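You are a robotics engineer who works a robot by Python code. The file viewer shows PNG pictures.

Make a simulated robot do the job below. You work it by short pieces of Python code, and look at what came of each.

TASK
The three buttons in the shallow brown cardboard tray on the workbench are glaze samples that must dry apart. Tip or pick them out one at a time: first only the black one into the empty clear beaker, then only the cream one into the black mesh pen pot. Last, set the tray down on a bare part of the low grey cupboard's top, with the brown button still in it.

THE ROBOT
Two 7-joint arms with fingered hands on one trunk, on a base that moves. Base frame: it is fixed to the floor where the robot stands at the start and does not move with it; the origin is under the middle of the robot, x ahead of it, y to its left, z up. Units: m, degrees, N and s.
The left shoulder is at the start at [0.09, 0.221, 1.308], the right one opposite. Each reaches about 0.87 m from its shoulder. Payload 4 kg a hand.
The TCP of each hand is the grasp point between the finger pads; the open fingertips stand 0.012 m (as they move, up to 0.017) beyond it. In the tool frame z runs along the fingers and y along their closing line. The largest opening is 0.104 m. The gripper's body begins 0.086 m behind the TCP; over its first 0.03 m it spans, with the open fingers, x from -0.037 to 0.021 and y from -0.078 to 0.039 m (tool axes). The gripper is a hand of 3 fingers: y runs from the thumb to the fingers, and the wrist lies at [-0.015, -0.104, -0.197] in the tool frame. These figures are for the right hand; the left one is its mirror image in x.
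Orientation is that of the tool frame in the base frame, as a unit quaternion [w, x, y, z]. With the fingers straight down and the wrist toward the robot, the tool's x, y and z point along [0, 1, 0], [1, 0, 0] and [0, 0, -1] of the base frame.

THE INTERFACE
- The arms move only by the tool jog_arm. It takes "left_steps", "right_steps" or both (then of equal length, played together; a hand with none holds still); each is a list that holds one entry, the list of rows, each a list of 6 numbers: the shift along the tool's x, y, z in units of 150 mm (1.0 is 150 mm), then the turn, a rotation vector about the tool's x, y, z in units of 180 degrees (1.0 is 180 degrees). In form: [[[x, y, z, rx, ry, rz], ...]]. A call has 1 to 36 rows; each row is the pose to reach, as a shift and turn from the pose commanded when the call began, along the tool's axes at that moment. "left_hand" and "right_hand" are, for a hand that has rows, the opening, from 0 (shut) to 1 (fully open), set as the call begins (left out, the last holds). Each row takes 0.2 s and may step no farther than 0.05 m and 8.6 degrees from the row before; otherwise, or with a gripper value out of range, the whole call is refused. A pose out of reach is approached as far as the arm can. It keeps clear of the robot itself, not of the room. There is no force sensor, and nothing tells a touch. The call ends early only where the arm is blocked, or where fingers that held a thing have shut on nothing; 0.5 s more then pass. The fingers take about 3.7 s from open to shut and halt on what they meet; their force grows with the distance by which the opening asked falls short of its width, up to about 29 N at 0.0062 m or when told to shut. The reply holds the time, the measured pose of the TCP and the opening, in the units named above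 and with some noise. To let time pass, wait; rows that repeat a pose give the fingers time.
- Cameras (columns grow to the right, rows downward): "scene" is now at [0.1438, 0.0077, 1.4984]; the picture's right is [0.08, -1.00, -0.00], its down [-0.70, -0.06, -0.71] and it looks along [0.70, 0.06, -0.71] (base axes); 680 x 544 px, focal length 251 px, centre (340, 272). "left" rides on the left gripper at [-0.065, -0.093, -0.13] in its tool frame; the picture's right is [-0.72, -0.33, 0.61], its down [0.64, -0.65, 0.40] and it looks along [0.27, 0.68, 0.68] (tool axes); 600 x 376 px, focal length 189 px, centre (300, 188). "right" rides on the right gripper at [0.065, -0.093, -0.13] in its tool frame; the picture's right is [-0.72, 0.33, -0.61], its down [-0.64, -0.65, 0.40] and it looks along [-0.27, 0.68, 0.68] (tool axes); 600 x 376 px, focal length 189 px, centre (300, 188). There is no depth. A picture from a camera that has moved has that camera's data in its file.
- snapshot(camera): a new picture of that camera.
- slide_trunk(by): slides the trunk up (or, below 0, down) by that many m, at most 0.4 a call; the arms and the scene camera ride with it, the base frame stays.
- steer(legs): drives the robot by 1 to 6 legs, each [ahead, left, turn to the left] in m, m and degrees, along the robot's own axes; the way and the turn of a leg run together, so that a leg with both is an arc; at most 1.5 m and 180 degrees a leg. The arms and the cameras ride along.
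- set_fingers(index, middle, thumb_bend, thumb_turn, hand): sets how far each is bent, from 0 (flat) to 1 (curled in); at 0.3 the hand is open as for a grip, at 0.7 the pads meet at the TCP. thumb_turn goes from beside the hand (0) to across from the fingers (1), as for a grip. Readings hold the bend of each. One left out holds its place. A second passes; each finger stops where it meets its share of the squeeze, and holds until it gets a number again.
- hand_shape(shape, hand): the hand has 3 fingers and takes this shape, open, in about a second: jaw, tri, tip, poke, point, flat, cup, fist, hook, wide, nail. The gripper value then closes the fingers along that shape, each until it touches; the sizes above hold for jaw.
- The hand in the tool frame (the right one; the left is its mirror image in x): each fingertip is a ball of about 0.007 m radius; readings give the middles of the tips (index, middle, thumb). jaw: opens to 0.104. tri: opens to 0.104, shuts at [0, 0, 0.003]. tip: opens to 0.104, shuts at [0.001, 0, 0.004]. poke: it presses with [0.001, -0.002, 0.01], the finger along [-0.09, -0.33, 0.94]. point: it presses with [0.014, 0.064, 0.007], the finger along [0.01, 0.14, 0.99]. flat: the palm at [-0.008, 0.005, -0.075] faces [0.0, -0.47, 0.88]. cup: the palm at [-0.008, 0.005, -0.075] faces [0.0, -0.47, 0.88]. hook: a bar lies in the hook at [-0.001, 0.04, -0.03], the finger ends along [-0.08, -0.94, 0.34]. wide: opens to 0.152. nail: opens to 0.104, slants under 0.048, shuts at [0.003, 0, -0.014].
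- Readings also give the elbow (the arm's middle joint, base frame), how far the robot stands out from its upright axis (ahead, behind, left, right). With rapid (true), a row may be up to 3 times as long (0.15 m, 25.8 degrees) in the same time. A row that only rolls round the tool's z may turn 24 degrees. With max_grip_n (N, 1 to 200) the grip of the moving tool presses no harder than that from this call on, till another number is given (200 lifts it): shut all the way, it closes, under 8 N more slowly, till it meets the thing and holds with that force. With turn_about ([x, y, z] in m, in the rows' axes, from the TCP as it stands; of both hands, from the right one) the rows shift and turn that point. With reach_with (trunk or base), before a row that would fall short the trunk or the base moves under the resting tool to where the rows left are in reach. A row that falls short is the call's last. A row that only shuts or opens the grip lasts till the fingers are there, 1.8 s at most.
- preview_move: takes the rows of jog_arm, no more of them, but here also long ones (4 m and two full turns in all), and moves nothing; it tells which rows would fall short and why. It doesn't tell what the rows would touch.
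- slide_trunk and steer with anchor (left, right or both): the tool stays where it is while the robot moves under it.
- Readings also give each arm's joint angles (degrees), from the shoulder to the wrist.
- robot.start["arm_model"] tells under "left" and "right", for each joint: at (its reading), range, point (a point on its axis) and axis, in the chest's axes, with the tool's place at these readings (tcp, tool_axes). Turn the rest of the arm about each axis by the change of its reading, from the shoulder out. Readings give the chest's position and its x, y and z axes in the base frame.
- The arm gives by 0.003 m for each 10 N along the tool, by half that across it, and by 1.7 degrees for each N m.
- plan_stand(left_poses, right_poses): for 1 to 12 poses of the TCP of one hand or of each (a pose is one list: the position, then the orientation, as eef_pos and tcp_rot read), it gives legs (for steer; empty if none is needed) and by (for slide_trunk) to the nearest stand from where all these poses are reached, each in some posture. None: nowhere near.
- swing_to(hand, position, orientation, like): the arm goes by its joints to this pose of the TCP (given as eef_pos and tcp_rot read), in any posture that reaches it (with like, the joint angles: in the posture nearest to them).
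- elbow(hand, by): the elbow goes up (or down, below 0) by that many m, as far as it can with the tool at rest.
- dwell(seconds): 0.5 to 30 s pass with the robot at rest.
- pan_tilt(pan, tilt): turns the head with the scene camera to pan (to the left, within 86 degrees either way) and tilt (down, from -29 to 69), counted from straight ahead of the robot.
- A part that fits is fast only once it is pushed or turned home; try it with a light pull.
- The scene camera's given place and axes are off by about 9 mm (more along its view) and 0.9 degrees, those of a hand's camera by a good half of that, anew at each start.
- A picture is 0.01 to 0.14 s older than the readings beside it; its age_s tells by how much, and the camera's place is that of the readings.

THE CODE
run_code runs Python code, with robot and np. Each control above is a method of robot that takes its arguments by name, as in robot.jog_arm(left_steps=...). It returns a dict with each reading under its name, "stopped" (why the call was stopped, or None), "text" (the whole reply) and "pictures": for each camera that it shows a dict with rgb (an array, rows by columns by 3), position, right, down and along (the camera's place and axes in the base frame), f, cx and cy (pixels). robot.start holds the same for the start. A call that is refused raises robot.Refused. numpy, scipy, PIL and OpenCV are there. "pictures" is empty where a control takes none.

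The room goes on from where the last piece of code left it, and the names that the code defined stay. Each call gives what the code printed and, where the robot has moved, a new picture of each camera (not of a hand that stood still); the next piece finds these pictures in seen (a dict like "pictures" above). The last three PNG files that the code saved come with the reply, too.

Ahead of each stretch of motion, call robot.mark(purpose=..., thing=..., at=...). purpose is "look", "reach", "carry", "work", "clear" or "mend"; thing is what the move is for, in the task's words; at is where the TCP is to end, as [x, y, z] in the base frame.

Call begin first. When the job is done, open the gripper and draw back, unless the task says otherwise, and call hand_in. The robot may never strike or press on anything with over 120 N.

Request:
begin()

```text
The code runs in /workdir/runs/start0.
t: 0.0
left_eef_pos: [0.4917, 0.1828, 1.2875]
left_tcp_rot: [0.0, 0.707, 0.707, -0.001]
left_opening: 0.1035
left_shape: jaw
left_bend: [0.3, 0.3, 0.3, 0.97]
left_fingertips: [[-0.0059, 0.0582, 0.0029], [0.0109, 0.0587, 0.0035], [-0.0002, -0.0595, 0.0015]]
left_joint angles: [71.9, 71.1, -32.0, 125.7, 77.5, -101.2, 64.6]
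left_elbow: [0.2875, 0.4702, 1.3425]
right_eef_pos: [0.4848, -0.1602, 1.2212]
right_tcp_rot: [-0.001, 0.707, 0.707, -0.001]
right_opening: 0.1036
right_shape: jaw
right_bend: [0.3, 0.3, 0.3, 0.97]
right_fingertips: [[0.0061, 0.0584, 0.0028], [-0.011, 0.0591, 0.0036], [-0.0004, -0.0593, 0.002]]
right_joint angles: [66.1, 68.3, -36.9, 132.5, -110.8, 98.4, -108.8]
right_elbow: [0.2979, -0.4695, 1.3142]
trunk travel left (down, up): [-0.709, 0.231]
robot x, y, heading: [-0.0007, 0.0028, -0.0]
stands out: [0.568, 0.33, 0.543, 0.54]
chest position: [0.004, -0.0, 1.2935]
chest axes: [[1.0, 0.0, -0.0024], [0.0, 1.0, -0.0001], [0.0024, 0.0001, 1.0]]
head pan, tilt: [4.8, 44.9]
at 0 s; pictures: scene, right, left
```

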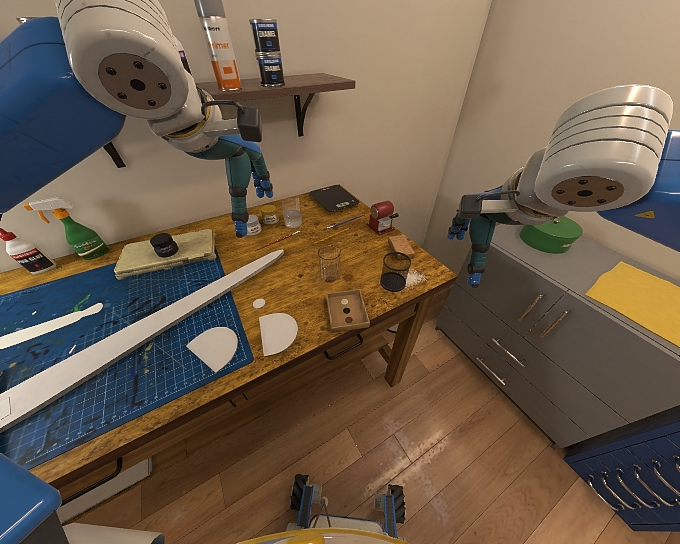

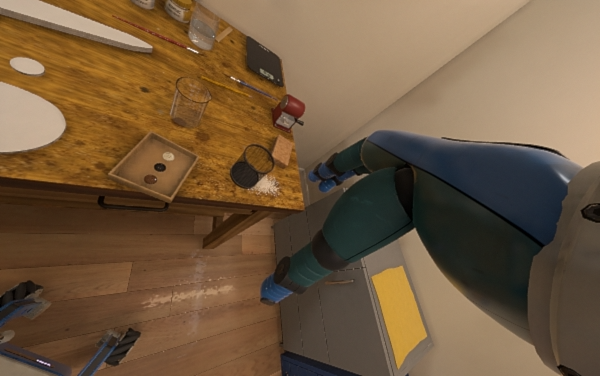

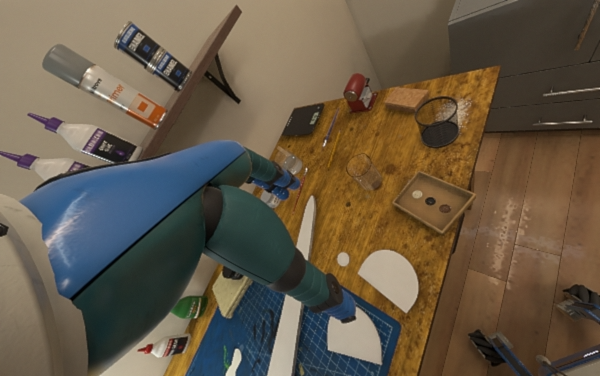

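```python
from PIL import Image
import json
S=robot.start
print(S.keys())
for k,p in S['pictures'].items():
    print(k,{a:(b if a!='rgb' else b.shape) for a,b in p.items()})
print(json.dumps(S['arm_model'],default=str))
def crop(p,box,s,name):
    im=Image.fromarray(np.asarray(p['rgb']).astype('uint8')).crop(box)
    im=im.resize((im.width*s,im.height*s),Image.BICUBIC); im.save(name)
P0=S['pictures']
crop(P0['scene'],(290,220,450,360),7,'a.png')
crop(P0['right'],(95,60,315,220),5,'b.png')
crop(P0['left'],(330,80,510,250),6,'c.png')
```

```text
dict_keys(['stopped', 'text', 't', 'left_eef_pos', 'left_tcp_rot', 'left_opening', 'left_shape', 'left_bend', 'left_fingertips', 'left_joint angles', 'left_elbow', 'right_eef_pos', 'right_tcp_rot', 'right_opening', 'right_shape', 'right_bend', 'right_fingertips', 'right_joint angles', 'right_elbow', 'trunk travel left (down, up)', 'robot x, y, heading', 'stands out', 'chest position', 'chest axes', 'head pan, tilt', 'pictures', 'arm_model'])
scene {'position': array([0.1438, 0.0077, 1.4984]), 'right': array([ 8.420e-02, -9.965e-01, -1.000e-04]), 'down': array([-0.7047, -0.0594, -0.7071]), 'along': array([ 0.7045,  0.0596, -0.7072]), 'f': 250.6, 'cx': 340.0, 'cy': 272.0, 'age_s': 0.081, 'rgb': (544, 680, 3)}
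right {'position': array([ 0.3912, -0.0951,  1.3513]), 'right': array([ 0.3271, -0.719 ,  0.6133]), 'down': array([-0.6536, -0.6408, -0.4027]), 'along': array([ 0.6825, -0.2692, -0.6795]), 'f': 188.6, 'cx': 300.0, 'cy': 188.0, 'age_s': 0.081, 'rgb': (376, 600, 3)}
left {'position': array([0.3997, 0.118 , 1.4172]), 'right': array([-0.3272, -0.719 , -0.6133]), 'down': array([-0.6527,  0.6412, -0.4036]), 'along': array([ 0.6834,  0.2682, -0.6789]), 'f': 188.6, 'cx': 300.0, 'cy': 188.0, 'age_s': 0.079, 'rgb': (376, 600, 3)}
{"left": {"at": [71.86, 71.14, -32.05, 125.75, 77.49, -101.22, 64.63], "range": [[-66.0, 170.0], [-23.0, 147.0], [-147.0, 147.0], [2.0, 144.0], [-164.0, 164.0], [-115.0, 115.0], [-172.0, 172.0]], "point": [[0.0669, 0.1549, 0.001], [0.0865, 0.2207, 0.0147], [0.1402, 0.3001, 0.021], [0.2855, 0.4703, 0.0521], [0.3331, 0.391, 0.1053], [0.3804, 0.1981, 0.1943], [0.4137, 0.1981, 0.1505]], "axis": [[0.0007, -0.9553, -0.2956], [0.3091, -0.2809, 0.9086], [-0.5591, -0.8265, -0.0653], [0.4881, -0.2644, -0.8318], [-0.2173, 0.8862, -0.4092], [-0.7195, -0.4288, -0.5463], [-0.6048, 0.0, 0.7964]], "slides": [false, false, false, false, false, false, false], "tcp": [0.4856, 0.183, -0.0025], "tool_axes": [[-0.0003, 1.0, -0.0002], [1.0, 0.0003, 0.0037], [0.0037, -0.0002, -1.0]]}, "right": {"at": [66.06, 68.26, -36.9, 132.47, -110.76, 98.39, -108.82], "range": [[-66.0, 170.0], [-23.0, 147.0], [-147.0, 147.0], [2.0, 144.0], [-164.0, 164.0], [-115.0, 115.0], [-172.0, 172.0]], "point": [[0.0669, -0.1551, 0.001], [0.0857, -0.2215, 0.0128], [0.1409, -0.3, 0.0116], [0.2921, -0.4678, 0.0211], [0.3369, -0.3794, 0.0607], [0.373, -0.1756, 0.128], [0.4063, -0.1756, 0.0842]], "axis": [[-0.0007, -0.9554, 0.2955], [-0.4036, -0.2701, -0.8742], [0.5744, -0.8185, -0.0123], [-0.3273, -0.2434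, 0.9131], [0.1657, 0.9365, 0.309], [-0.7539, 0.3223, -0.5726], [0.6048, 0.0, -0.7964]], "slides": [false, false, false, false, false, false, false], "tcp": [0.4782, -0.1606, -0.0689], "tool_axes": [[-0.0002, 1.0, -0.0001], [1.0, 0.0002, 0.0038], [0.0038, -0.0001, -1.0]]}}
at 0 s; pictures: a.png, b.png, c.png
```

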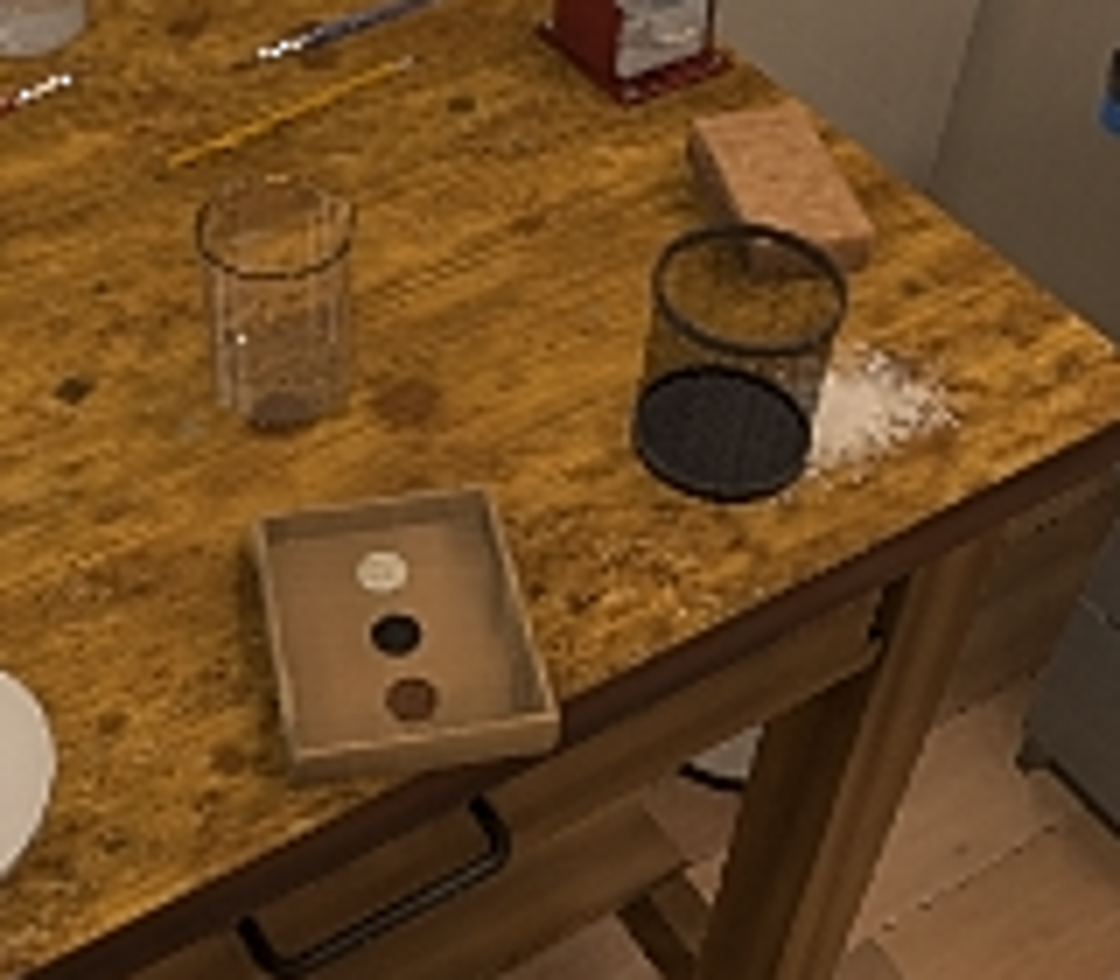

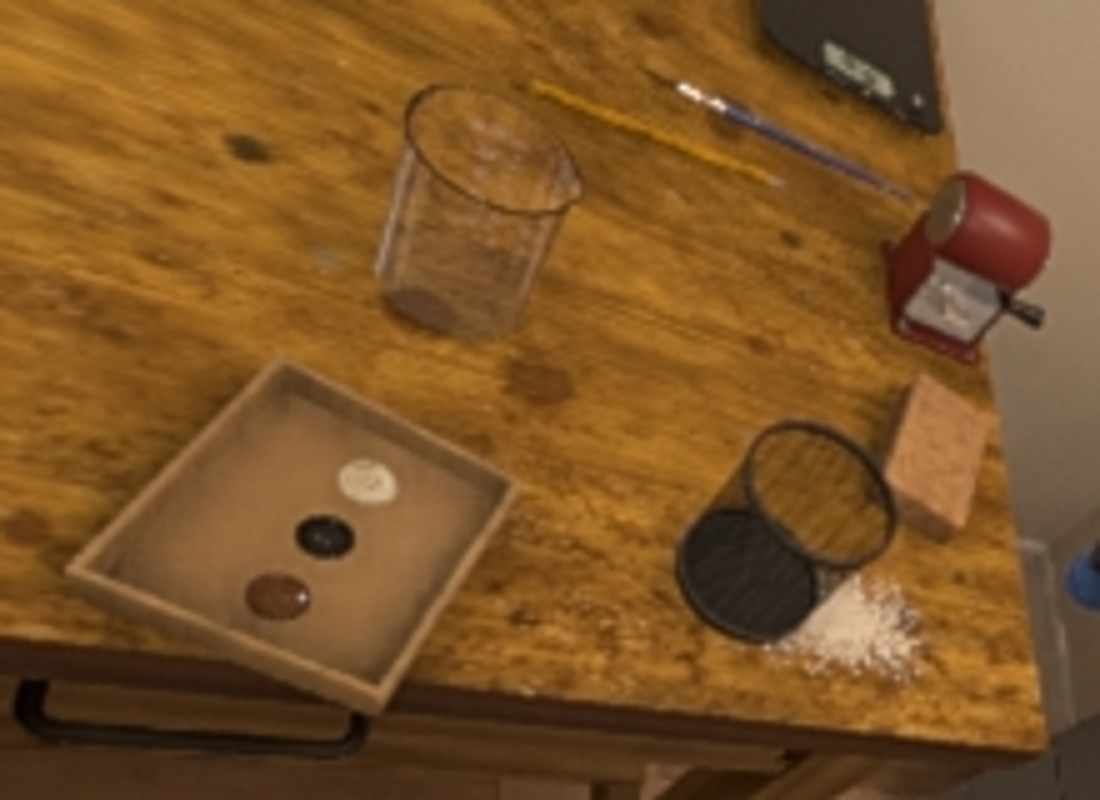

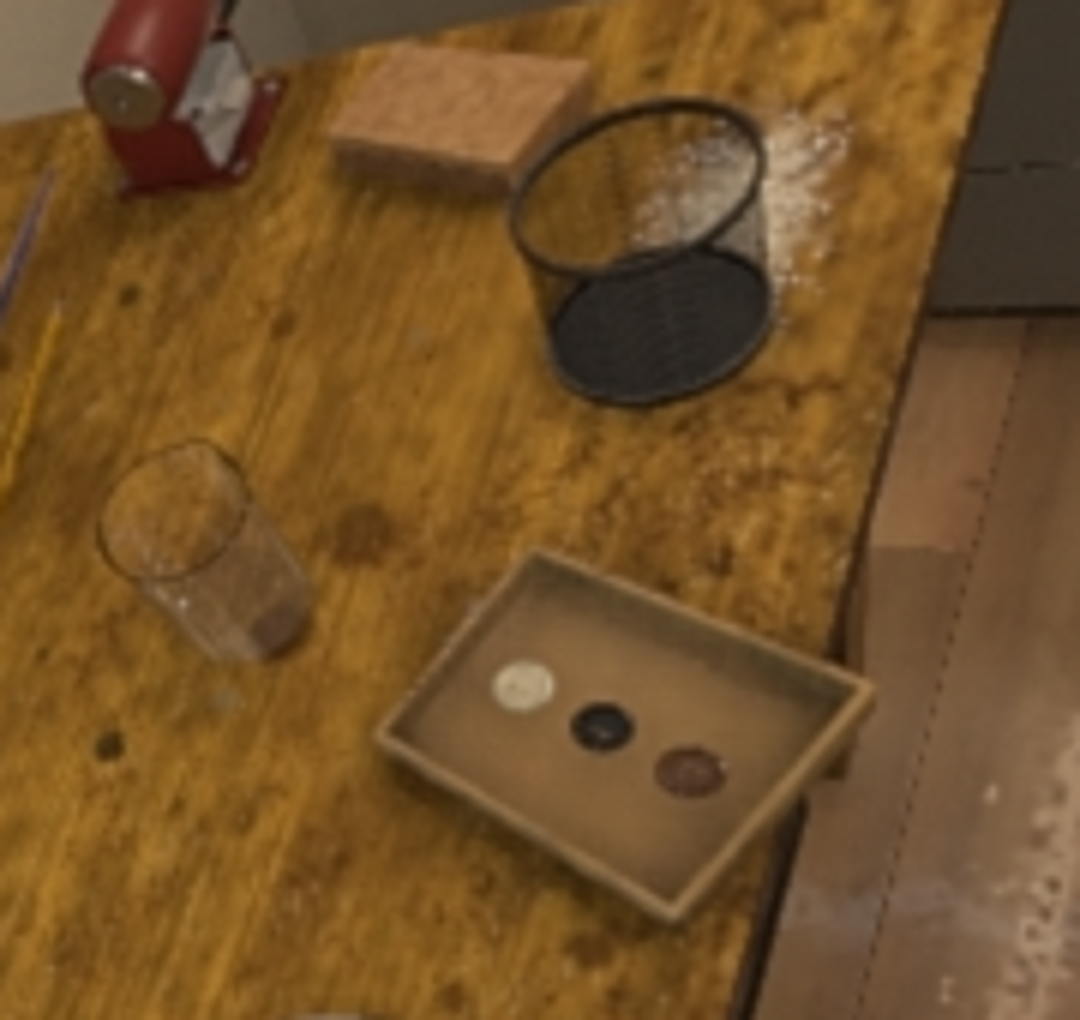

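```python
from scipy.spatial.transform import Rotation as Rot
np.set_printoptions(precision=4,suppress=True,linewidth=150)
def ray(p,u,v):
    d=np.array(p['along'])+np.array(p['right'])*(u-p['cx'])/p['f']+np.array(p['down'])*(v-p['cy'])/p['f']
    return np.array(p['position']),d/np.linalg.norm(d)
def proj(p,X):
    d=np.array(X)-p['position']; z=d@p['along']
    return np.array([p['cx']+p['f']*(d@p['right'])/z,p['cy']+p['f']*(d@p['down'])/z]).T
def tri(obs):
    A=np.zeros((3,3));b=np.zeros(3)
    for p,u,v in obs:
        o,d=ray(p,u,v);M=np.eye(3)-np.outer(d,d);A+=M;b+=M@o
    X=np.linalg.solve(A,b)
    return X,[np.round(proj(p,X)-[u,v],1) for p,u,v in obs]
def onz(p,u,v,z):
    o,d=ray(p,u,v);return o+d*(z-o[2])/d[2]
sa=lambda x,y:(P0['scene'],290+x/7,220+y/7)
rb=lambda x,y:(P0['right'],95+x/5,60+y/5)
lc=lambda x,y:(P0['left'],330+x/6,80+y/6)
pts0={'cream':[sa(382,571),rb(367,481),lc(523,686)],
'black':[sa(396,634),rb(325,536),lc(602,727)],
'brown':[sa(412,699),rb(278,596),lc(690,772)],
'tFL':[sa(256,520),rb(281,361),lc(379,738)],
'tFR':[sa(485,488),rb(517,486),lc(535,551)],
'tNR':[sa(556,714),rb(380,697),lc(873,686)],
'tNL':[sa(295,756),rb(70,570),lc(675,914)],
'potrim':[sa(750,289),rb(820,494),lc(638,188)],
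'potbase':[sa(724,433),rb(748,574),lc(660,326)],
'beakrim':[sa(275,226),rb(490,149),lc(173,512)],
'knot':[sa(73,389),rb(247,149),lc(109,746)],
'knot2':[sa(461,103),rb(791,238),lc(129,295)],
'stain':[sa(405,400),rb(538,381),lc(360,534)],
}
for k,o in pts0.items():
    print(k,*tri(o),' hands only',tri(o[1:])[0])
crop(P0['scene'],(420,180,680,480),4,'a.png')
```

```text
cream [0.6193 0.0416 0.9087] [array([-2.5, -3. ]), array([-1. ,  5.5]), array([-0. , -1.2])]  hands only [0.6155 0.0446 0.9263]
black [0.5883 0.0334 0.9063] [array([-2.5, -3.1]), array([-1. ,  5.8]), array([-0.2, -1.2])]  hands only [0.5849 0.0364 0.9251]
brown [0.5566 0.0249 0.9056] [array([-2.6, -3. ]), array([-0.9,  6.1]), array([-0.4, -1.2])]  hands only [0.554  0.0283 0.9249]
tFL [0.6327 0.0973 0.9211] [array([-2.5, -3. ]), array([-1.6,  5.6]), array([ 0.2, -1.6])]  hands only [0.63   0.0993 0.9354]
tFR [ 0.659  -0.0007  0.9202] [array([-2.5, -2.7]), array([-0.9,  4.9]), array([ 0.1, -1.3])]  hands only [0.6543 0.0036 0.936 ]
tNR [ 0.5425 -0.0321  0.9206] [array([-2.7, -2.6]), array([-0.3,  5.6]), array([-0.6, -1.1])]  hands only [ 0.5399 -0.027   0.939 ]
tNL [0.5154 0.0672 0.9226] [array([-2.6, -3.2]), array([-1.3,  6.9]), array([-0.6, -1.3])]  hands only [0.5145 0.069  0.9406]
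potrim [ 0.7118 -0.1075  0.9995] [array([-2.5, -2.9]), array([-0.7,  4.7]), array([ 0.3, -1. ])]  hands only [ 0.7041 -0.0999  1.0152]
potbase [ 0.7173 -0.1096  0.9043] [array([-2.7, -2.8]), array([-0.5,  4.7]), array([ 0., -1.])]  hands only [ 0.7071 -0.1003  0.927 ]
beakrim [0.7326 0.0975 1.0037] [array([-2.2, -3.2]), array([-1.4,  4.9]), array([ 1. , -1.2])]  hands only [0.731  0.1002 1.0125]
knot [0.7218 0.1967 0.9043] [array([-2.2, -3.1]), array([-1.6,  4.9]), array([ 0.7, -1.2])]  hands only [0.7195 0.1976 0.9162]
knot2 [0.9687 0.0219 0.9034] [array([-2. , -3.1]), array([-1.2,  3.5]), array([ 1. , -0.9])]  hands only [0.9642 0.0261 0.9147]
stain [0.7295 0.0382 0.9018] [array([-2.2, -3. ]), array([-0.9,  4.5]), array([ 0.4, -0.9])]  hands only [0.7238 0.0414 0.9179]
at 0 s; pictures: a.png
```

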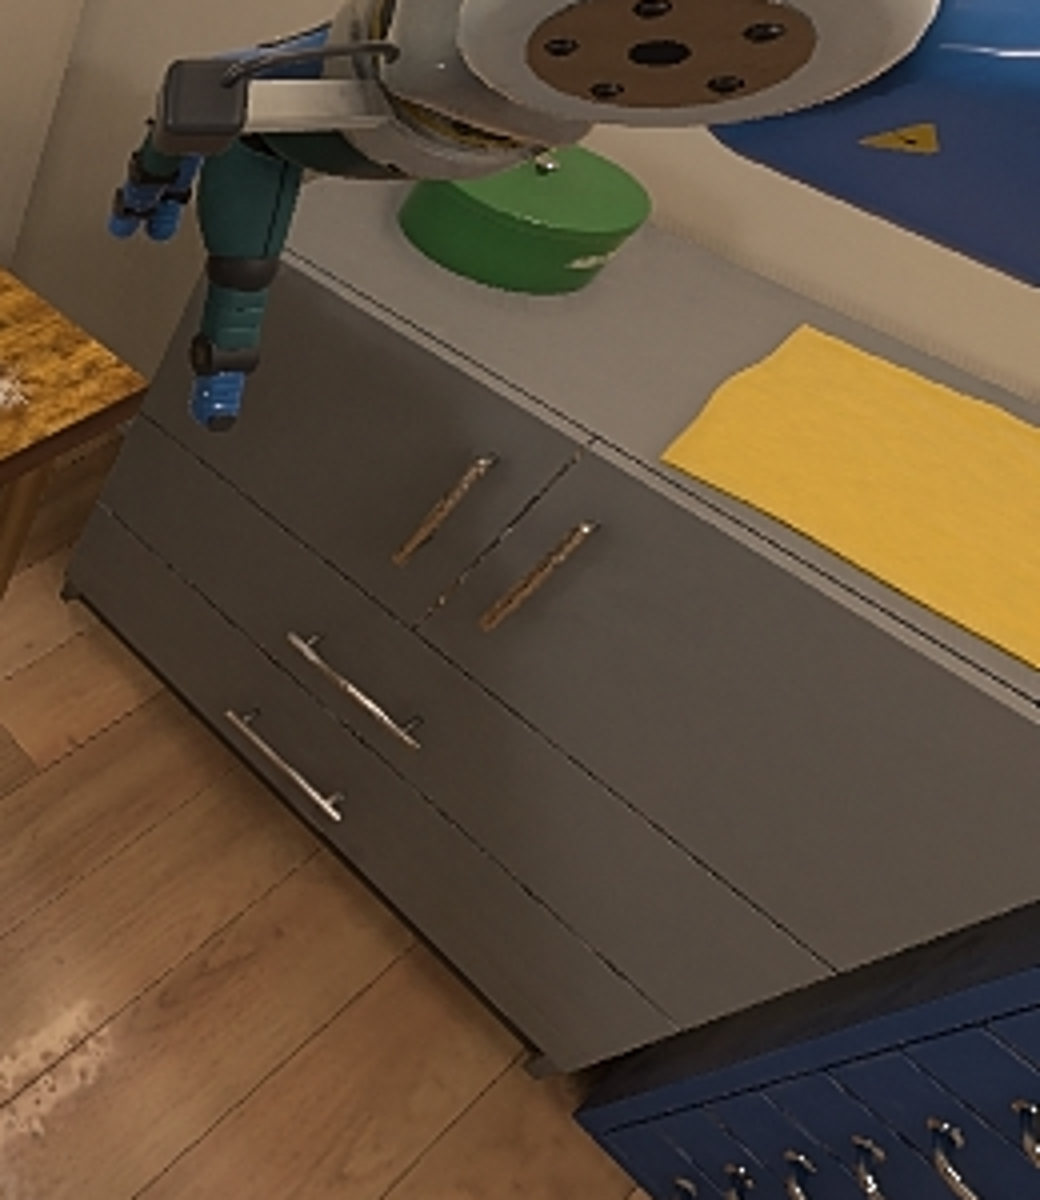

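```python
from PIL import ImageDraw
def Rq(q): return Rot.from_quat([q[1],q[2],q[3],q[0]]).as_matrix()
def qR(R):
    q=Rot.from_matrix(R).as_quat(); return [float(q[3]),float(q[0]),float(q[1]),float(q[2])]
def tips(r,h): return np.array(r[h+'_eef_pos'])+np.array(r[h+'_fingertips'])@Rq(r[h+'_tcp_rot']).T
def cropm(p,box,s,marks=(),rad=None):
    im=Image.fromarray(np.asarray(p['rgb']).astype('uint8')).crop(box)
    im=im.resize((im.width*s,im.height*s),Image.BICUBIC)
    d=ImageDraw.Draw(im)
    for X in marks:
        u,v=proj(p,X);x=(u-box[0])*s;y=(v-box[1])*s
        d.line([x-4,y,x+4,y],fill='red');d.line([x,y-4,x,y+4],fill='red')
        if rad:
            r=rad*p['f']/((np.array(X)-p['position'])@p['along'])*s
            d.ellipse([x-r,y-r,x+r,y+r],outline='yellow')
    return im
def hcat(ims,name):
    W=sum(i.width for i in ims);H=max(i.height for i in ims);o=Image.new('RGB',(W,H));x=0
    for i in ims:o.paste(i,(x,0));x+=i.width
    o.save(name)
hcat([cropm(P0['scene'],(220,160,290,250),9,tips(S,'left'),.007),cropm(P0['scene'],(435,205,505,295),9,tips(S,'right'),.007)],'a.png')
hcat([cropm(P0['right'],(250,150,360,320),6,tips(S,'right'),.007),cropm(P0['left'],(255,160,365,330),6,tips(S,'left'),.007)],'b.png')
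```

```text
at 0 s; pictures: a.png, b.png
```

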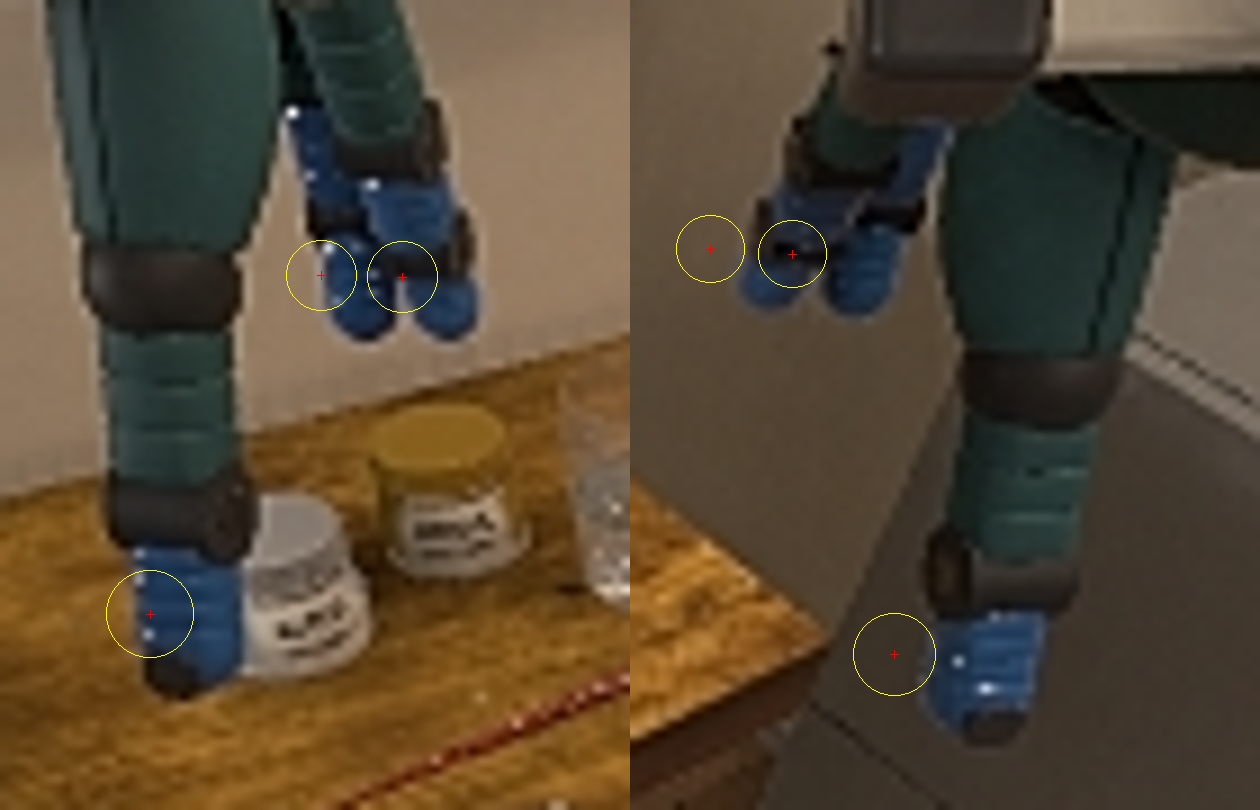

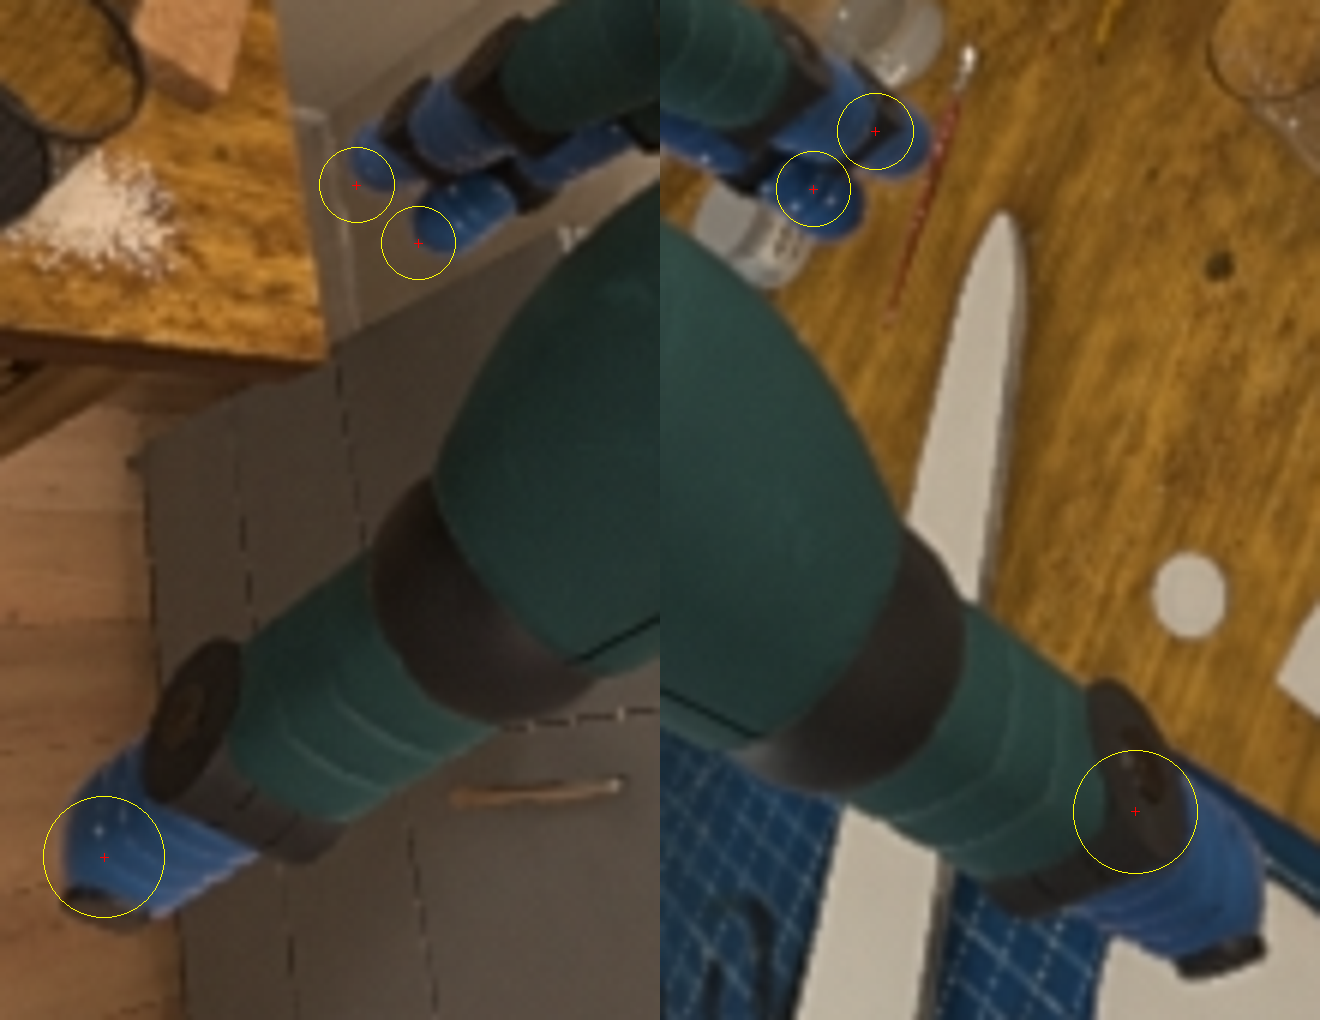

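```python
import cv2
from scipy.optimize import least_squares
CAL={'scene':np.zeros(6),'right':np.zeros(6),'left':np.zeros(6)}
def cor(p,cam,c=None):
    c=CAL[cam] if c is None else c
    R=np.stack([p['right'],p['down'],p['along']],1)
    U,_,Vt=np.linalg.svd(R);R=U@Vt
    R2=R@Rot.from_rotvec(c[3:6]).as_matrix()
    q=dict(p);q['position']=np.array(p['position'])+R@c[:3];q['right'],q['down'],q['along']=R2.T
    return q
def rect(p,z,x0,x1,y0,y1,res):
    xs=np.arange(x1,x0,-res);ys=np.arange(y1,y0,-res)
    X,Y=np.meshgrid(xs,ys,indexing='ij')
    Pn=np.stack([X,Y,np.full_like(X,z)],-1).reshape(-1,3)
    uv=proj(p,Pn).reshape(len(xs),len(ys),2).astype('float32')-0.5
    return cv2.remap(np.asarray(p['rgb']).astype('uint8'),uv[...,0],uv[...,1],cv2.INTER_CUBIC)
# views: name -> (cam, picture)
V={'s0':('scene',P0['scene']),'r0':('right',P0['right']),'l0':('left',P0['left'])}
vn={id(P0['scene']):'s0',id(P0['right']):'r0',id(P0['left']):'l0'}
OBS={k:[(vn[id(p)],u,v,0.4) for p,u,v in o] for k,o in pts0.items() if k not in('potrim','potbase','beakrim')}
KN=[]
tl,tr=tips(S,'left'),tips(S,'right')
KN+=[('s0',tl[0],220+445/9,160+306/9,.7),('s0',tl[1],220+362/9,160+306/9,.7),('s0',tl[2],220+192/9,160+650/9,1.5)]
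KN+=[('s0',tr[0],435+(772-630)/9,205+277/9,.7),('s0',tr[1],435+(857-630)/9,205+285/9,.7),('s0',tr[2],435+(980-630)/9,205+697/9,1.5)]
KN+=[('r0',tr[0],250+386/6,150+157/6,1),('r0',tr[1],250+449/6,150+217/6,1),('r0',tr[2],250+128/6,150+855/6,3)]
KN+=[('l0',tl[0],255+(895-660)/6,160+146/6,1),('l0',tl[1],255+(830-660)/6,160+206/6,1),('l0',tl[2],255+(1198-660)/6,160+900/6,3)]
PLANE={'knot':'T','knot2':'T','stain':'T'}
def BA(verbose=True):
    cams=list(CAL);names=[k for k in OBS if len(OBS[k])>=2]
    planes=sorted(set(v for k,v in PLANE.items() if isinstance(v,str) and k in names))
    X0=np.array([tri([(cor(V[v][1],V[v][0]),u,w) for v,u,w,s in OBS[k]])[0] for k in names])
    z0=[np.median([X0[i,2] for i,k in enumerate(names) if PLANE.get(k)==pl]) for pl in planes]
    vs=list(V)
    byv={v:[] for v in vs}
    for i,k in enumerate(names):
        for v,u,w,s in OBS[k]: byv[v].append((i,u,w,s))
    byv={v:np.array(a) for v,a in byv.items()}
    n0=18+len(planes);n1=n0+6*len(vs)
    pi=[(i,planes.index(PLANE[k])) for i,k in enumerate(names) if isinstance(PLANE.get(k),str)]
    fi=[(i,PLANE[k]) for i,k in enumerate(names) if isinstance(PLANE.get(k),float)]
    def f(x):
        X=x[n1:].reshape(-1,3);r=[]
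        C={v:cor(V[v][1],V[v][0],x[6*cams.index(V[v][0]):][:6]+x[n0+6*j:n0+6*j+6]) for j,v in enumerate(vs)}
        for v,a in byv.items():
            if len(a): r.append(((proj(C[v],X[a[:,0].astype(int)])-a[:,1:3])/a[:,3:4]).ravel())
        for v,P,u,w,s in KN: r.append((proj(C[v],P)-[u,w])/s)
        r.append([(X[i,2]-x[18+j])/0.0005 for i,j in pi]); r.append([(X[i,2]-z)/0.001 for i,z in fi])
        for j,c in enumerate(cams):
            k=1 if c=='scene' else .6
            r.append(x[6*j:6*j+6]/(k*np.array([.007,.007,.011,.013,.013,.013])))
        r.append((x[n0:n1].reshape(-1,6)/np.array([.0005]*3+[.0015]*3)).ravel())
        return np.concatenate(r)
    x0=np.concatenate([CAL[c] for c in cams]+[z0,np.zeros(6*len(vs)),X0.ravel()])
    s=least_squares(f,x0,loss='soft_l1',f_scale=2.0,x_scale=0.01,max_nfev=30)
    for j,c in enumerate(cams):CAL[c]=s.x[6*j:6*j+6]
    sd=np.sqrt(np.diag(np.linalg.inv(s.jac.T@s.jac)))
    X=dict(zip(names,s.x[n1:].reshape(-1,3)));SD=dict(zip(names,sd[n1:].reshape(-1,3)))
    global VD
    VD={v:s.x[n0+6*j:n0+6*j+6] for j,v in enumerate(vs)}
    if verbose:
        print('rms',np.sqrt(np.mean(s.fun**2)),len(s.fun))
        for j,c in enumerate(cams):print(c,CAL[c][:3]*1000,np.degrees(CAL[c][3:]),'sd',sd[6*j:6*j+3]*1000,np.degrees(sd[6*j+3:6*j+6]))
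        print({p:(round(s.x[18+j],4),round(sd[18+j],4)) for j,p in enumerate(planes)})
        for k in names:
            if not k.startswith('_'):print(k,X[k],SD[k])
        print('KN',[(v,np.round(proj(cor(V[v][1],V[v][0]),P)-[u,w],1).tolist()) for v,P,u,w,s_ in KN])
    return X
X=BA()
cv=lambda v:cor(V[v][1],V[v][0])
hcat([Image.fromarray(rect(cv(v),0.9,0.35,1.05,-0.3,0.4,0.0015)) for v in('s0','r0','l0')],'a.png')
hcat([Image.fromarray(rect(cv(v),0.0,0.0,1.4,-0.8,0.6,0.003)) for v in('s0','r0','l0')],'b.png')
```

```text
rms 0.36054208110091635 123
scene [-6.0543 -1.7804  6.89  ] [ 0.6898 -0.4478  0.0584] sd [2.7372 2.5087 1.6062] [0.3108 0.2924 0.1884]
right [-3.859   4.5697  6.8668] [-0.0126 -0.2179 -0.2459] sd [1.4214 1.3892 2.4873] [0.3024 0.3114 0.2353]
left [-4.1642 -2.6081 10.009 ] [0.0659 0.0893 0.1697] sd [1.3892 1.3606 2.3371] [0.2868 0.3162 0.2193]
{'T': (np.float64(0.8952), np.float64(0.0079))}
cream [0.6268 0.047  0.9035] [0.0045 0.0014 0.0067]
black [0.5954 0.0386 0.9018] [0.0041 0.0014 0.0066]
brown [0.5633 0.03   0.9017] [0.0038 0.0013 0.0064]
tFL [0.6416 0.1034 0.9137] [0.0047 0.0018 0.0067]
tFR [0.6665 0.0047 0.9151] [0.0051 0.0014 0.0068]
tNR [ 0.5485 -0.027   0.9181] [0.0036 0.0013 0.0062]
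tNL [0.5225 0.0723 0.9175] [0.0032 0.0014 0.006 ]
knot [0.7327 0.2047 0.8952] [0.0065 0.0032 0.0079]
knot2 [0.982  0.0282 0.8952] [0.0105 0.0024 0.0079]
stain [0.7385 0.0441 0.8952] [0.0066 0.0017 0.0079]
KN [('s0', [-0.1, 0.1]), ('s0', [0.0, -0.0]), ('s0', [0.0, -0.2]), ('s0', [0.1, 0.1]), ('s0', [-0.1, -0.2]), ('s0', [-0.7, -0.5]), ('r0', [-0.2, 0.2]), ('r0', [-0.2, 0.4]), ('r0', [0.4, -1.0]), ('l0', [-0.1, 0.0]), ('l0', [-0.1, 0.0]), ('l0', [-0.8, -1.4])]
at 0 s; pictures: a.png, b.png
```

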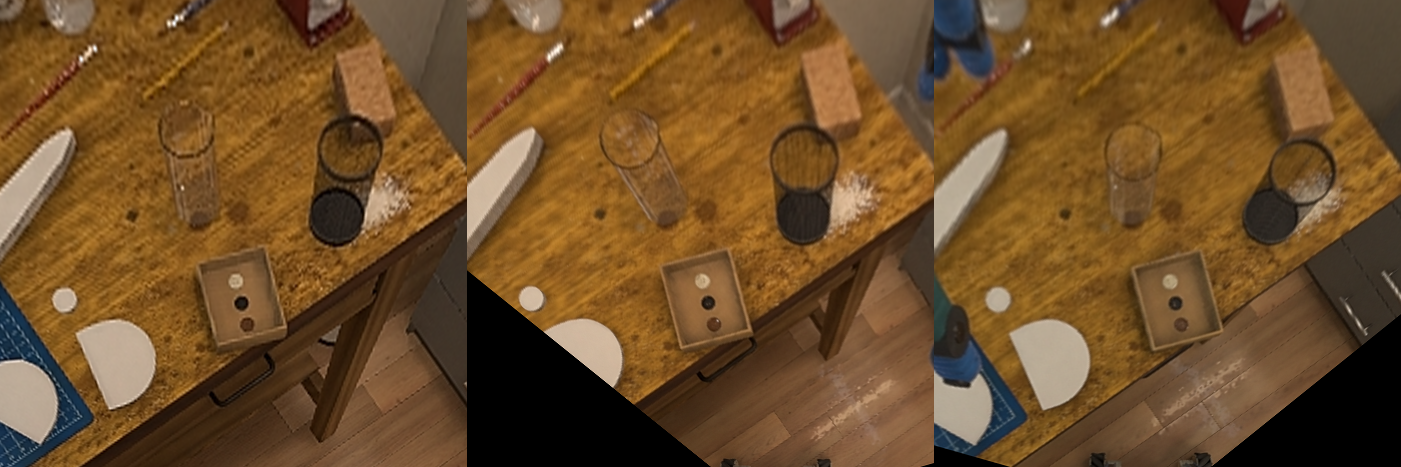

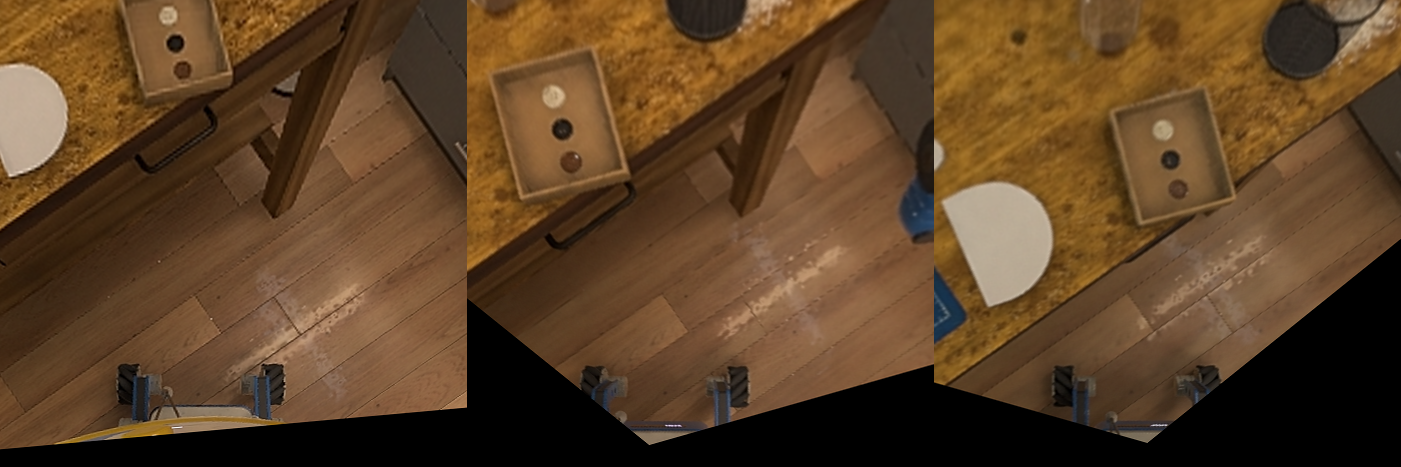

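```python
def gray(a): return cv2.cvtColor(a,cv2.COLOR_RGB2GRAY).astype('float32')
def match(va,vb,x,y,z,half,res,srch):
    pa,pb=cv(va),cv(vb)
    for p in(pa,pb):
        H,W=p['rgb'].shape[:2]
        for dx in(-1,1):
            for dy in(-1,1):
                Q=np.array([x+dx*(half+srch),y+dy*(half+srch),z])
                if (Q-p['position'])@p['along']<0.02:return None
                u,v=proj(p,Q)
                if not(0<u<W and 0<v<H):return None
    n=int(round(half/res));m=int(round(srch/res))
    A=gray(rect(pa,z,x-(n+.5)*res,x+n*res,y-(n+.5)*res,y+n*res,res))
    B=gray(rect(pb,z,x-(n+m+.5)*res,x+(n+m)*res,y-(n+m+.5)*res,y+(n+m)*res,res))
    A=cv2.GaussianBlur(A,(0,0),1.2);B=cv2.GaussianBlur(B,(0,0),1.2)
    c=cv2.matchTemplate(B,A,cv2.TM_CCOEFF_NORMED)
    i,j=np.unravel_index(c.argmax(),c.shape)
    if i in(0,c.shape[0]-1) or j in(0,c.shape[1]-1):return None
    sub=lambda a,b,c_:0.5*(a-c_)/(a-2*b+c_)
    di=i+sub(c[i-1,j],c[i,j],c[i+1,j])-m;dj=j+sub(c[i,j-1],c[i,j],c[i,j+1])-m
    return c.max(),proj(pa,[x,y,z]),proj(pb,[x-di*res,y-dj*res,z]),(-di*res,-dj*res)
for (x,y) in [(0.727,0.202),(0.975,0.03),(0.86,-0.03),(0.80,0.0),(0.85,0.22),(0.66,0.17),(0.56,0.13),(0.64,-0.06),(0.80,-0.24),(0.70,0.27),(0.47,0.17),(0.93,0.2),(0.92,-0.03)]:
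    ms=[(v,match('s0',v,x,y,0.897,0.022,0.001,0.008)) for v in('r0','l0')]
    print((x,y),[(v,None if m is None else(round(float(m[0]),2),np.round(np.array(m[3])*1000,1).tolist())) for v,m in ms])
    g=[(v,m) for v,m in ms if m and m[0]>0.75]
    if g:
        k=f'_t{x}_{y}';OBS[k]=[('s0',*g[0][1][1],.4)]+[(v,*m[2],.4) for v,m in g];PLANE[k]='T'
for (x,y) in [(0.44,-0.04),(0.92,-0.44),(0.45,0.1)]:
    ms=[(v,match('s0',v,x,y,0.0,0.075,0.003,0.04)) for v in('r0','l0')]
    print((x,y),[(v,None if m is None else(round(float(m[0]),2),np.round(np.array(m[3])*1000,1).tolist())) for v,m in ms])
    g=[(v,m) for v,m in ms if m and m[0]>0.75]
    if g:
        k=f'_f{x}_{y}';OBS[k]=[('s0',*g[0][1][1],.4)]+[(v,*m[2],.4) for v,m in g];PLANE[k]=0.0
X=BA()
cropm(P0['right'],(260,170,460,376),5).save('a.png')
cropm(P0['left'],(430,0,600,150),6).save('b.png')
```

```text
(0.727, 0.202) [('r0', (0.97, [2.0, -0.5])), ('l0', (0.96, [1.5, 1.0]))]
(0.975, 0.03) [('r0', (0.94, [2.1, -1.0])), ('l0', (0.95, [3.3, 1.1]))]
(0.86, -0.03) [('r0', (0.93, [1.8, -0.9])), ('l0', (0.94, [2.2, 1.3]))]
(0.8, 0.0) [('r0', (0.95, [1.8, -0.8])), ('l0', (0.95, [2.0, 1.0]))]
(0.85, 0.22) [('r0', (0.84, [-1.5, 6.4])), ('l0', (0.92, [1.9, 1.6]))]
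(0.66, 0.17) [('r0', (0.95, [2.1, -0.5])), ('l0', (0.95, [1.1, 0.8]))]
(0.56, 0.13) [('r0', (0.94, [1.6, -0.0])), ('l0', (0.94, [0.8, 0.6]))]
(0.64, -0.06) [('r0', (0.92, [1.3, 0.1])), ('l0', (0.93, [1.2, 0.9]))]
(0.8, -0.24) [('r0', (0.96, [1.2, -0.9])), ('l0', (0.97, [2.0, 0.8]))]
(0.7, 0.27) [('r0', (0.95, [1.9, -0.3])), ('l0', (0.94, [1.7, 0.9]))]
(0.47, 0.17) [('r0', None), ('l0', (0.98, [-0.4, -1.3]))]
(0.93, 0.2) [('r0', (0.87, [2.5, -0.0])), ('l0', (0.81, [3.1, -0.1]))]
(0.92, -0.03) [('r0', (0.91, [1.9, -1.2])), ('l0', (0.92, [2.6, 0.8]))]
(0.44, -0.04) [('r0', (0.93, [4.1, -0.3])), ('l0', (0.55, [17.9, 12.1]))]
(0.92, -0.44) [('r0', (0.96, [0.7, -1.4])), ('l0', (0.46, [-18.6, -17.1]))]
(0.45, 0.1) [('r0', (0.99, [6.0, -2.7])), ('l0', (0.95, [6.2, 0.4]))]
rms 0.4705763286208292 229
scene [-6.5774 -1.3245  7.1235] [ 0.7424 -0.3733  0.017 ] sd [2.3701 2.0028 1.3727] [0.2465 0.2545 0.1604]
right [-3.8839  4.1701  5.4919] [-0.0779 -0.2425 -0.288 ] sd [1.1891 1.0908 1.8566] [0.2305 0.2448 0.1769]
left [-4.8929 -2.6448  9.5441] [0.0792 0.3093 0.1977] sd [1.1785 1.1379 1.8476] [0.2371 0.2484 0.1732]
{'T': (np.float64(0.8995), np.float64(0.0027))}
cream [0.6237 0.0463 0.9077] [0.0027 0.0012 0.0033]
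black [0.5926 0.0379 0.9059] [0.0025 0.0011 0.0033]
brown [0.5608 0.0295 0.9057] [0.0023 0.0011 0.0032]
tFL [0.6385 0.1023 0.9177] [0.0027 0.0014 0.0033]
tFR [0.663  0.0043 0.9193] [0.003  0.0012 0.0035]
tNR [ 0.5461 -0.0271  0.922 ] [0.0022 0.001  0.0032]
tNL [0.5204 0.0715 0.9211] [0.0021 0.001  0.003 ]
knot [0.7286 0.2025 0.8995] [0.0031 0.0018 0.0028]
knot2 [0.9757 0.0273 0.8995] [0.005  0.0022 0.0028]
stain [0.7344 0.0433 0.8995] [0.0031 0.0015 0.0028]
KN [('s0', [-0.1, -0.0]), ('s0', [-0.0, -0.2]), ('s0', [-0.0, -0.4]), ('s0', [0.0, 0.2]), ('s0', [-0.1, -0.1]), ('s0', [-0.7, -0.5]), ('r0', [-0.2, 0.5]), ('r0', [-0.3, 0.5]), ('r0', [0.8, -1.8]), ('l0', [-0.1, 0.1]), ('l0', [-0.1, 0.1]), ('l0', [-0.6, -1.9])]
at 0 s; pictures: a.png, b.png
```

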